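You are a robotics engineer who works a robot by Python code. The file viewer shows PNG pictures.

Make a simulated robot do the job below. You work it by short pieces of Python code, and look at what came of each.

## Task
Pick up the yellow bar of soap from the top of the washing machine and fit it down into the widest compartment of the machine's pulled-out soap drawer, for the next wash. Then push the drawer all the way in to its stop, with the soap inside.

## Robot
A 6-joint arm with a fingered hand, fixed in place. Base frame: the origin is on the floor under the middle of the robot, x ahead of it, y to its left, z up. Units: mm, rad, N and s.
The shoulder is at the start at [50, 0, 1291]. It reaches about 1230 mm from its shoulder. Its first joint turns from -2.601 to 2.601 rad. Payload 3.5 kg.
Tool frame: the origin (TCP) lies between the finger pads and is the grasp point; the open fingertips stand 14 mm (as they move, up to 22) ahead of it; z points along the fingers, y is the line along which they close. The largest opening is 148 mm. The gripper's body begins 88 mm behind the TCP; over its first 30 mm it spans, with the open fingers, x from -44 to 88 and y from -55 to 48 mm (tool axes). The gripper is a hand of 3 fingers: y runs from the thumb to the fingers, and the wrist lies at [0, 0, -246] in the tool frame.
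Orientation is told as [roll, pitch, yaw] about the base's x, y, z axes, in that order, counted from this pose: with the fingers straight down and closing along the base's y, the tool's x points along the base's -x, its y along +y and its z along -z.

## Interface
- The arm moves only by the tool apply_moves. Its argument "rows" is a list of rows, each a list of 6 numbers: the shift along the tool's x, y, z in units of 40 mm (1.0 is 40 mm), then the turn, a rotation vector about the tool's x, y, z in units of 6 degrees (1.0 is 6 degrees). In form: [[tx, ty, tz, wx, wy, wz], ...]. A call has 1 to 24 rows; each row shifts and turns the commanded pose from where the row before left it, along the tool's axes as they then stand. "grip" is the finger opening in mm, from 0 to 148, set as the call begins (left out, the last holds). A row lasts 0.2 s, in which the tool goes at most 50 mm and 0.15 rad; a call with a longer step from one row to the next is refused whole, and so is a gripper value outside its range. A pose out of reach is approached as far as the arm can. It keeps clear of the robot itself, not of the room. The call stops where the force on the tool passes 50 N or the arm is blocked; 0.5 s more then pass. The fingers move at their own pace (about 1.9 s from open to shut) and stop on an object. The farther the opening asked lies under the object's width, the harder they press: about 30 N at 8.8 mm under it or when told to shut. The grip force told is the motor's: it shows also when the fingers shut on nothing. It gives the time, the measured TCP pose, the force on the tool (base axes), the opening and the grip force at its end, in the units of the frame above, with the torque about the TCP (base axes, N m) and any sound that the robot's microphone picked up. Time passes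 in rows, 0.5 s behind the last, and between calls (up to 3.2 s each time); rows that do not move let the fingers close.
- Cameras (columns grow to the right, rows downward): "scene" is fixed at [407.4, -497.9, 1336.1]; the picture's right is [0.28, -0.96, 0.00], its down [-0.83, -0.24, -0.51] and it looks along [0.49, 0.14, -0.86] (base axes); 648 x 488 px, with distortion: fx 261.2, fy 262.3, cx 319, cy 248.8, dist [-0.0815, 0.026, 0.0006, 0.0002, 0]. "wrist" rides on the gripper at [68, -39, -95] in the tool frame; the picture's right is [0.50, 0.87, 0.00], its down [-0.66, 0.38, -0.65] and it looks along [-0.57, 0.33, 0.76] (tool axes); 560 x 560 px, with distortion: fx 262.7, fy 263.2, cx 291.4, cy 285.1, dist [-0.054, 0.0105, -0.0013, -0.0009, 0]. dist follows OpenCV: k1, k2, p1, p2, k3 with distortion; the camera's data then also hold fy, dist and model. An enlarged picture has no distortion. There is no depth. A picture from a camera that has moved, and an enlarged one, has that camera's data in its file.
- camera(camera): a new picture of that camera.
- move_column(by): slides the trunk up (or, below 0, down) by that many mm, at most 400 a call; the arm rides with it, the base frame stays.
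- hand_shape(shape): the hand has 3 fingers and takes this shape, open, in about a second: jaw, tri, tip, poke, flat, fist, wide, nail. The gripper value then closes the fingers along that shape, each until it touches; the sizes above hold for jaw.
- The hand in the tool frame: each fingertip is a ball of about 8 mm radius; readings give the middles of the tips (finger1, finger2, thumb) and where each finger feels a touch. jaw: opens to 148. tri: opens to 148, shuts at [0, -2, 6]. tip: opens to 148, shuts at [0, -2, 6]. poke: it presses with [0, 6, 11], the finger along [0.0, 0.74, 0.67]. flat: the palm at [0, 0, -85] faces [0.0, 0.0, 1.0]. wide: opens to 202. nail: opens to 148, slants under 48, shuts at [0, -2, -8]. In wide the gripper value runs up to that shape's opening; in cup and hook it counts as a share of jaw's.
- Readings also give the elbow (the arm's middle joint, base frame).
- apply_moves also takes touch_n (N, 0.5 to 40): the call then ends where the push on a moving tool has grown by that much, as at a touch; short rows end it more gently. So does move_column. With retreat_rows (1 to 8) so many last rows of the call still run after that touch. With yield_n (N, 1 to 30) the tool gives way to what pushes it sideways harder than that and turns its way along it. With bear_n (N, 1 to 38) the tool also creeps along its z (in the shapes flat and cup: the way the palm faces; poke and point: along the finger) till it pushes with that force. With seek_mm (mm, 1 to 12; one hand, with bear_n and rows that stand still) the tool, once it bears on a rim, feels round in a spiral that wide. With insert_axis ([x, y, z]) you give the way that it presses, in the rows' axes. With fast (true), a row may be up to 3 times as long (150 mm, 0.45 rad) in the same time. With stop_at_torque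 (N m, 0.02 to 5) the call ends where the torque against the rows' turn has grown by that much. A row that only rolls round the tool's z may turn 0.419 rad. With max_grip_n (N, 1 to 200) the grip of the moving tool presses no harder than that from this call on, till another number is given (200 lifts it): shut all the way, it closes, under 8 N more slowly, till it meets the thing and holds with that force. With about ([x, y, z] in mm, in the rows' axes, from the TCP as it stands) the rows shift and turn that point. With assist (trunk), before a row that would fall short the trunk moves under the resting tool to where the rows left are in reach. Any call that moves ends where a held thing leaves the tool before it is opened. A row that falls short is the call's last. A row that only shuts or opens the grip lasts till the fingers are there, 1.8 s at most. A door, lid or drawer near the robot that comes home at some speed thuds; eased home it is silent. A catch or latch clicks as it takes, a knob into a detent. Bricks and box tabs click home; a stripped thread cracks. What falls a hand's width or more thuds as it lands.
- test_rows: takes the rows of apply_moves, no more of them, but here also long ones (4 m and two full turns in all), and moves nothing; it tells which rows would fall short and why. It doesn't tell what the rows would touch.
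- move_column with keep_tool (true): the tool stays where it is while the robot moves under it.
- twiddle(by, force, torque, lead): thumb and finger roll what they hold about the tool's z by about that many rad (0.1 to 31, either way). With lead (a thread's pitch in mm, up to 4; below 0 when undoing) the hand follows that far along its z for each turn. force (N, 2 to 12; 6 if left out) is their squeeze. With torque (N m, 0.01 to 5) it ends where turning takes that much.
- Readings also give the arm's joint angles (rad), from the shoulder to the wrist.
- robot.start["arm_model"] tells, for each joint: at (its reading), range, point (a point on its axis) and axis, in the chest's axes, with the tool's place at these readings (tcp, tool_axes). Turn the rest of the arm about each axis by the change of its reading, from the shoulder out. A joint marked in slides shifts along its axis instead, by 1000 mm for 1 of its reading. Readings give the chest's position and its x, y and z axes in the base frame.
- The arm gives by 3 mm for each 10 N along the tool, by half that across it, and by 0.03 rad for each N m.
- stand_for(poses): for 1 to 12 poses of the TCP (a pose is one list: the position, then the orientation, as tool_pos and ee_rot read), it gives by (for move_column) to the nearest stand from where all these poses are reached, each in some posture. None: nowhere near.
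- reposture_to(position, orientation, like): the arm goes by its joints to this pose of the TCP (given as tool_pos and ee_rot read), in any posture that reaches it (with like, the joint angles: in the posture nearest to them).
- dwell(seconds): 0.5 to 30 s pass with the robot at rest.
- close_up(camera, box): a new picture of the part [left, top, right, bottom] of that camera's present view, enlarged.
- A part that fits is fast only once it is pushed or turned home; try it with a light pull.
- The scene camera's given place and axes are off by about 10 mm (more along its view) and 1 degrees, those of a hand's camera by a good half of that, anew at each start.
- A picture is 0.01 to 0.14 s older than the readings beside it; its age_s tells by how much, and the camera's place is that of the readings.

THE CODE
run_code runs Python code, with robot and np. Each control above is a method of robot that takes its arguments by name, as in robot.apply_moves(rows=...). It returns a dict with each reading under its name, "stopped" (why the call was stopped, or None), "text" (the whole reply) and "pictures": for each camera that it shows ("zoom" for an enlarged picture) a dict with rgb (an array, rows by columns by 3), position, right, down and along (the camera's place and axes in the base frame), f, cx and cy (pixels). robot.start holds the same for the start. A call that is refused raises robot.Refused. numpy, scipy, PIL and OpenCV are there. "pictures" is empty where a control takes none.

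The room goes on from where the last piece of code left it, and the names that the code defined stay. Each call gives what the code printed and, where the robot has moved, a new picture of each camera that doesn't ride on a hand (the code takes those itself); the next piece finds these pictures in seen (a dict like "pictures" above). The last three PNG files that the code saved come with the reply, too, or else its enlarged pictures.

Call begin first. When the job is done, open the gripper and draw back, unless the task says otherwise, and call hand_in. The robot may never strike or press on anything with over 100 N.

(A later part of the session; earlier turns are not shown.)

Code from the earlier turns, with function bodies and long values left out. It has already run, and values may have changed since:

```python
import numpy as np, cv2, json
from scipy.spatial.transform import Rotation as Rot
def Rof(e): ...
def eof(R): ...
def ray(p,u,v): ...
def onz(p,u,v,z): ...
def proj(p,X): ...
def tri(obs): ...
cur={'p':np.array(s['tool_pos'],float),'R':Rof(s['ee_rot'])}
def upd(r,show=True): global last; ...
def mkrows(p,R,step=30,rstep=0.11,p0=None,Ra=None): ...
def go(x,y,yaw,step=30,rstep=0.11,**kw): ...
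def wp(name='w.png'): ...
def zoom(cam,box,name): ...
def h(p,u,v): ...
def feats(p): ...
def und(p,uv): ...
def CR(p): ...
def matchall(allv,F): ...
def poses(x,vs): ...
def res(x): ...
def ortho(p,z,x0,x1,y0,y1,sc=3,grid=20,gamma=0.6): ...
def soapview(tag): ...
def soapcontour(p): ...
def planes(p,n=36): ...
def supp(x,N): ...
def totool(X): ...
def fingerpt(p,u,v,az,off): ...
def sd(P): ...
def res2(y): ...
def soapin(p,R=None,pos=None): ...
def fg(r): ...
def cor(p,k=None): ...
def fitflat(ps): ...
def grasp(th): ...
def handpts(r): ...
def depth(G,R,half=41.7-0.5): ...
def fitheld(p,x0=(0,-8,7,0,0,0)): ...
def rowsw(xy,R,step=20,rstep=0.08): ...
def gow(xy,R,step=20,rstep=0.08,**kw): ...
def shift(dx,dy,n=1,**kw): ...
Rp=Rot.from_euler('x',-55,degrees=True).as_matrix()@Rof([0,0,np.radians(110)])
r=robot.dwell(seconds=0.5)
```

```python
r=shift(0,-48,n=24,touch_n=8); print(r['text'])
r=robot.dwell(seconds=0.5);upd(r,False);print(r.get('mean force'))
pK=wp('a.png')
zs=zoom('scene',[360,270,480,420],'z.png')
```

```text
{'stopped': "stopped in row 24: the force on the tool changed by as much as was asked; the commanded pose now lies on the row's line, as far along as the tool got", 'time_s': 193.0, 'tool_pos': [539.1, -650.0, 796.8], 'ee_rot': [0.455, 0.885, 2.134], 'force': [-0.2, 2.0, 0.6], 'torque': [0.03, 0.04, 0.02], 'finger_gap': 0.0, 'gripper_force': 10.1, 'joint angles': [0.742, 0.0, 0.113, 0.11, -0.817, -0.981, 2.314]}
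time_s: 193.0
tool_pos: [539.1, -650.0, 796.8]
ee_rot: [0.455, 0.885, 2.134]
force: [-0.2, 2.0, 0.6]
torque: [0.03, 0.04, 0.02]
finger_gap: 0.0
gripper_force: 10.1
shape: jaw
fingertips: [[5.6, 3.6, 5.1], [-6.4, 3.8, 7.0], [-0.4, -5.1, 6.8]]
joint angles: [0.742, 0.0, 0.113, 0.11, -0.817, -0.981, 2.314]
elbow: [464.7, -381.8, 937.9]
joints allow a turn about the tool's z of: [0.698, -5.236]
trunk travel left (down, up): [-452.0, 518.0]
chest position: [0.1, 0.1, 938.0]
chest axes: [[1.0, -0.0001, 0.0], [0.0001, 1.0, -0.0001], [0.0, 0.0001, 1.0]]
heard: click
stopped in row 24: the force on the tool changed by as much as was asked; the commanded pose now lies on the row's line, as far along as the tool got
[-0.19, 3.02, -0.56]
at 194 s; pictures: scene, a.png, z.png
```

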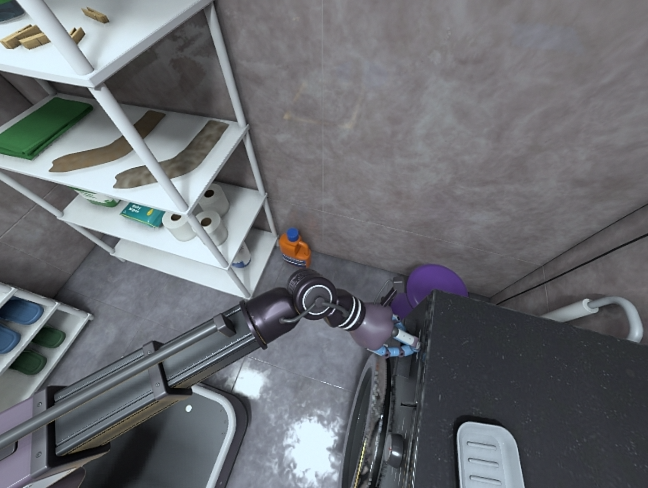

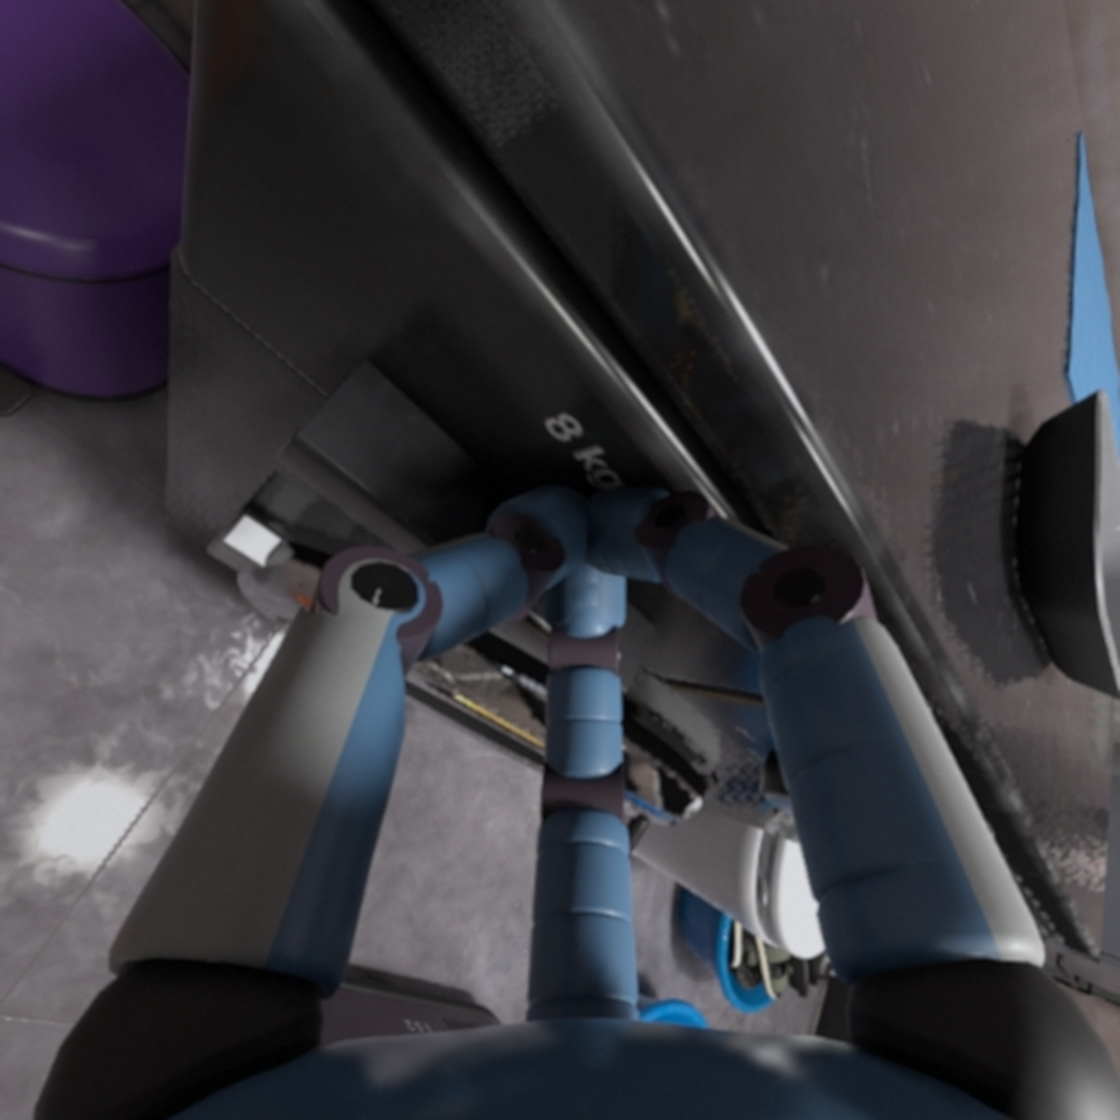

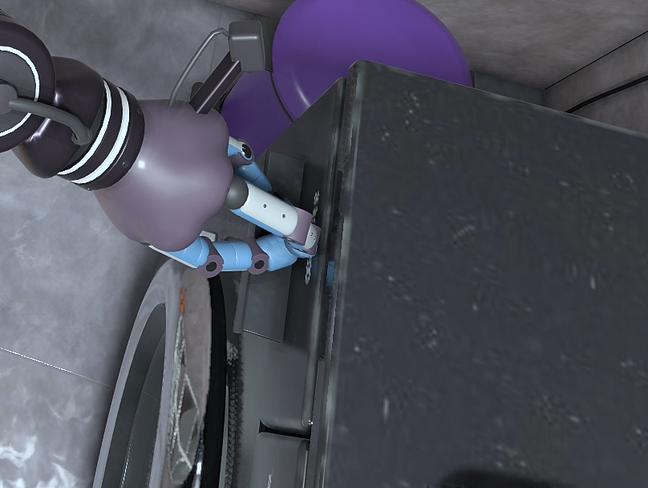

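```python
r=shift(0,-5,n=8,touch_n=9); print(r['stopped'],[l for l in r['text'].split('\n') if 'heard' in l])
r=robot.dwell(seconds=0.5);upd(r);print(r.get('mean force'))
zA=zoom('scene',[360,270,480,420],'z0.png')
r=shift(0,30,n=5);fg(r)
r=shift(0,130,n=7);fg(r)
r=upd(robot.move_column(by=130))
r=robot.apply_moves(rows=[[0]*6]*8,grip=148,max_grip_n=200);upd(r);fg(r)
r=robot.dwell(seconds=3);fg(r)
pL=wp('a.png')
zB=zoom('scene',[360,270,480,420],'z.png')
```

```text
{'stopped': None, 'time_s': 195.3, 'tool_pos': [538.4, -651.3, 797.9], 'ee_rot': [0.453, 0.885, 2.137], 'force': [-0.4, 8.2, 1.3], 'torque': [-0.08, 0.0, -0.03], 'finger_gap': 0.0, 'gripper_force': 9.9, 'joint angles': [0.744, 0.0, 0.113, 0.11, -0.815, -0.979, 2.313]}
None []
{'stopped': None, 'time_s': 195.8, 'tool_pos': [538.4, -651.5, 797.9], 'ee_rot': [0.455, 0.883, 2.136], 'force': [0.1, 8.1, 0.4], 'torque': [-0.06, 0.01, 0.04], 'finger_gap': 0.0, 'gripper_force': 10.1, 'joint angles': [0.744, 0.0, 0.113, 0.11, -0.815, -0.979, 2.313]}
[-0.54, 8.84, 0.63]
{'stopped': None, 'time_s': 197.8, 'tool_pos': [539.5, -625.2, 797.0], 'ee_rot': [0.454, 0.883, 2.136], 'force': [-0.7, 0.7, 0.6], 'torque': [0.0, 0.02, -0.02], 'finger_gap': 0.0, 'gripper_force': 9.9, 'joint angles': [0.712, 0.0, 0.105, 0.101, -0.829, -1.004, 2.339]}
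  gap 0.0 F 9.9 [[6.0, 4.4, 5.5], [-6.4, 3.8, 7.0], [-0.4, -5.1, 6.8]] None [-0.7, 0.7, 0.6] None []
{'stopped': None, 'time_s': 200.3, 'tool_pos': [538.5, -495.9, 796.4], 'ee_rot': [0.456, 0.885, 2.135], 'force': [0.0, -0.1, 0.3], 'torque': [0.0, 0.03, -0.03], 'finger_gap': 0.0, 'gripper_force': 10.0, 'joint angles': [0.543, 0.0, 0.066, 0.065, -0.89, -1.131, 2.464]}
  gap 0.0 F 10.0 [[6.0, 4.4, 5.5], [-6.4, 3.8, 7.0], [-0.4, -5.1, 6.8]] None [0.0, -0.1, 0.3] None []
{'stopped': None, 'time_s': 202.3, 'tool_pos': [539.5, -496.8, 927.6], 'ee_rot': [0.456, 0.883, 2.135], 'force': [0.2, -0.1, -0.5], 'torque': [-0.01, -0.02, 0.0], 'finger_gap': 0.0, 'gripper_force': 9.4, 'joint angles': [0.543, 0.0, 0.066, 0.065, -0.888, -1.133, 2.464]}
{'stopped': None, 'time_s': 204.9, 'tool_pos': [539.5, -496.8, 927.5], 'ee_rot': [0.45, 0.88, 2.133], 'force': [1.1, -0.5, -0.5], 'torque': [0.03, -0.01, -0.01], 'finger_gap': 147.6, 'gripper_force': 0.1, 'joint angles': [0.543, 0.0, 0.066, 0.065, -0.888, -1.133, 2.463]}
  gap 147.6 F 0.1 [[70.8, 40.1, 6.3], [-70.6, 40.6, 6.7], [-0.5, -82.3, 5.4]] None [1.1, -0.5, -0.5] None []
  gap 147.6 F 0.1 [[70.8, 40.1, 6.3], [-70.6, 40.6, 6.7], [-0.5, -82.3, 5.4]] None [-0.1, -0.4, 0.4] None []
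at 208 s; pictures: scene, z0.png, a.png, z.png
```

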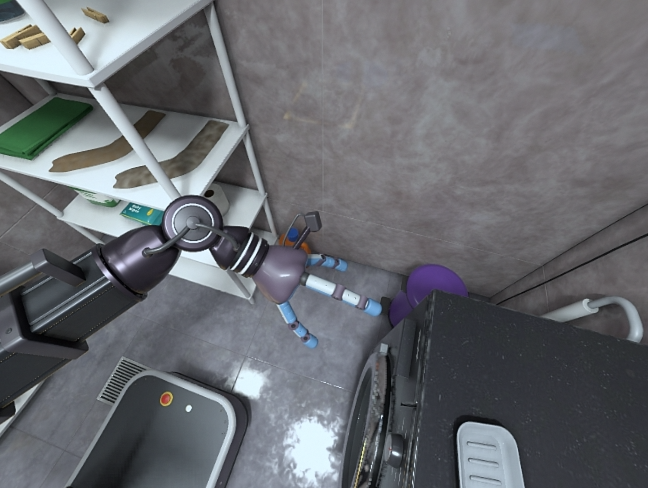

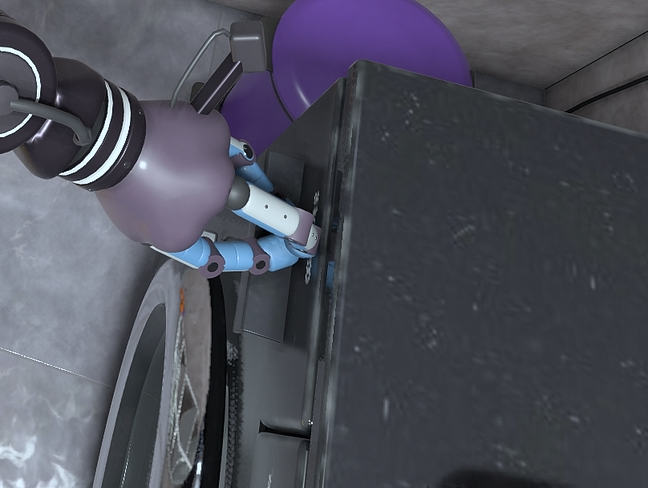

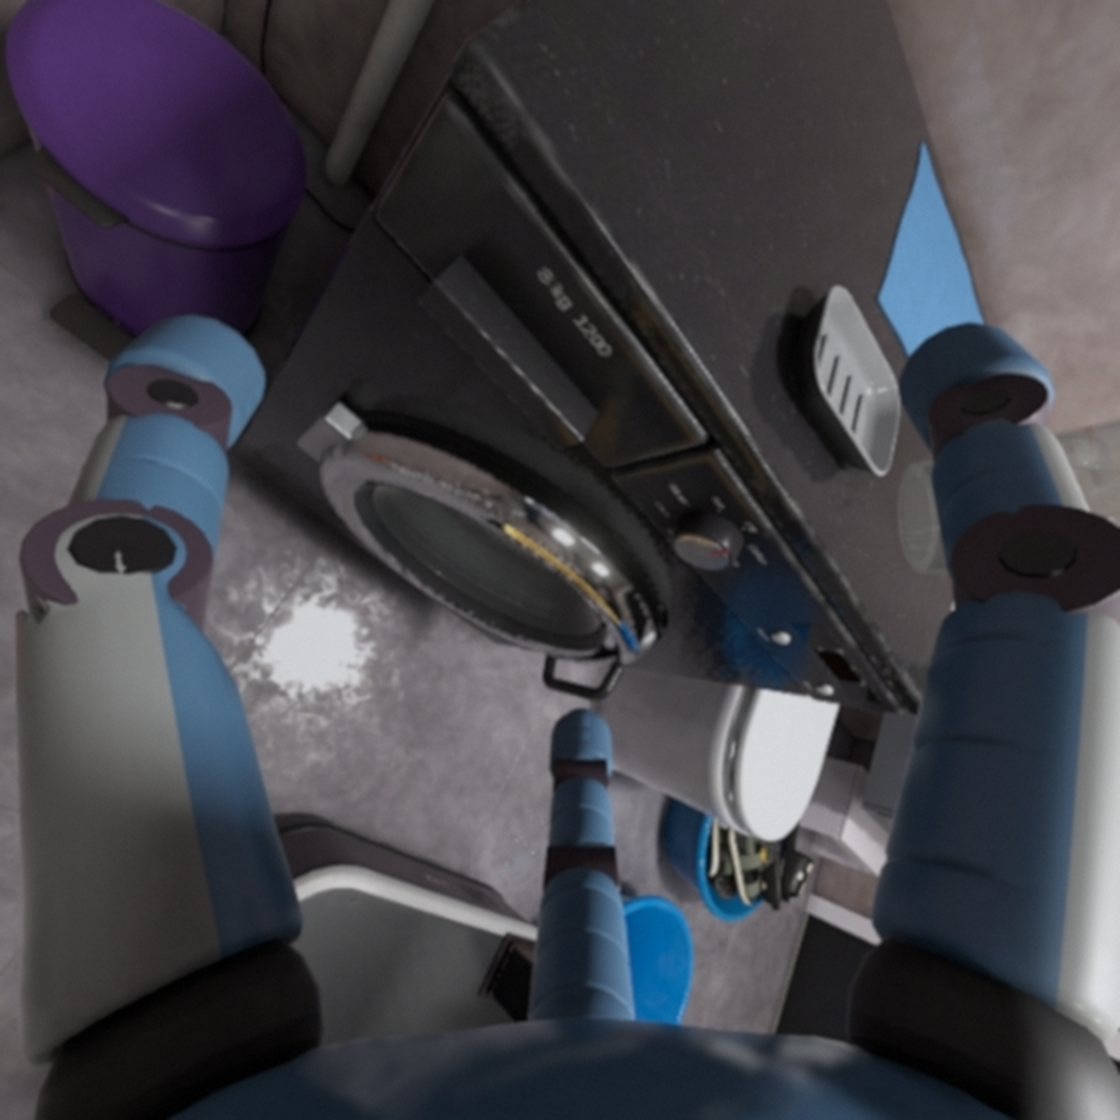

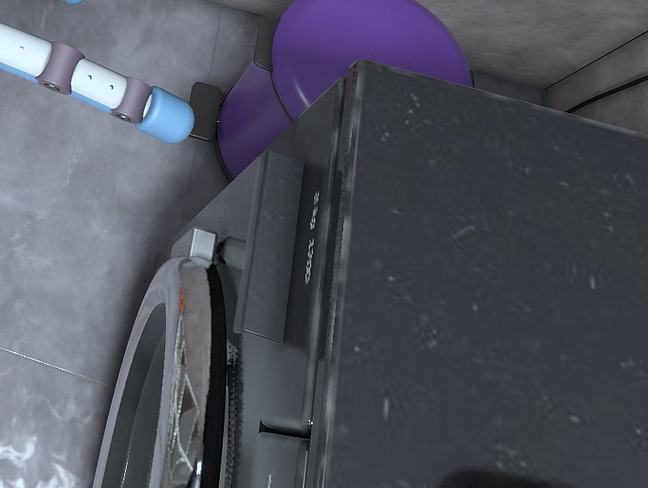

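Request:
hand_in()

```text
Handed in.
```

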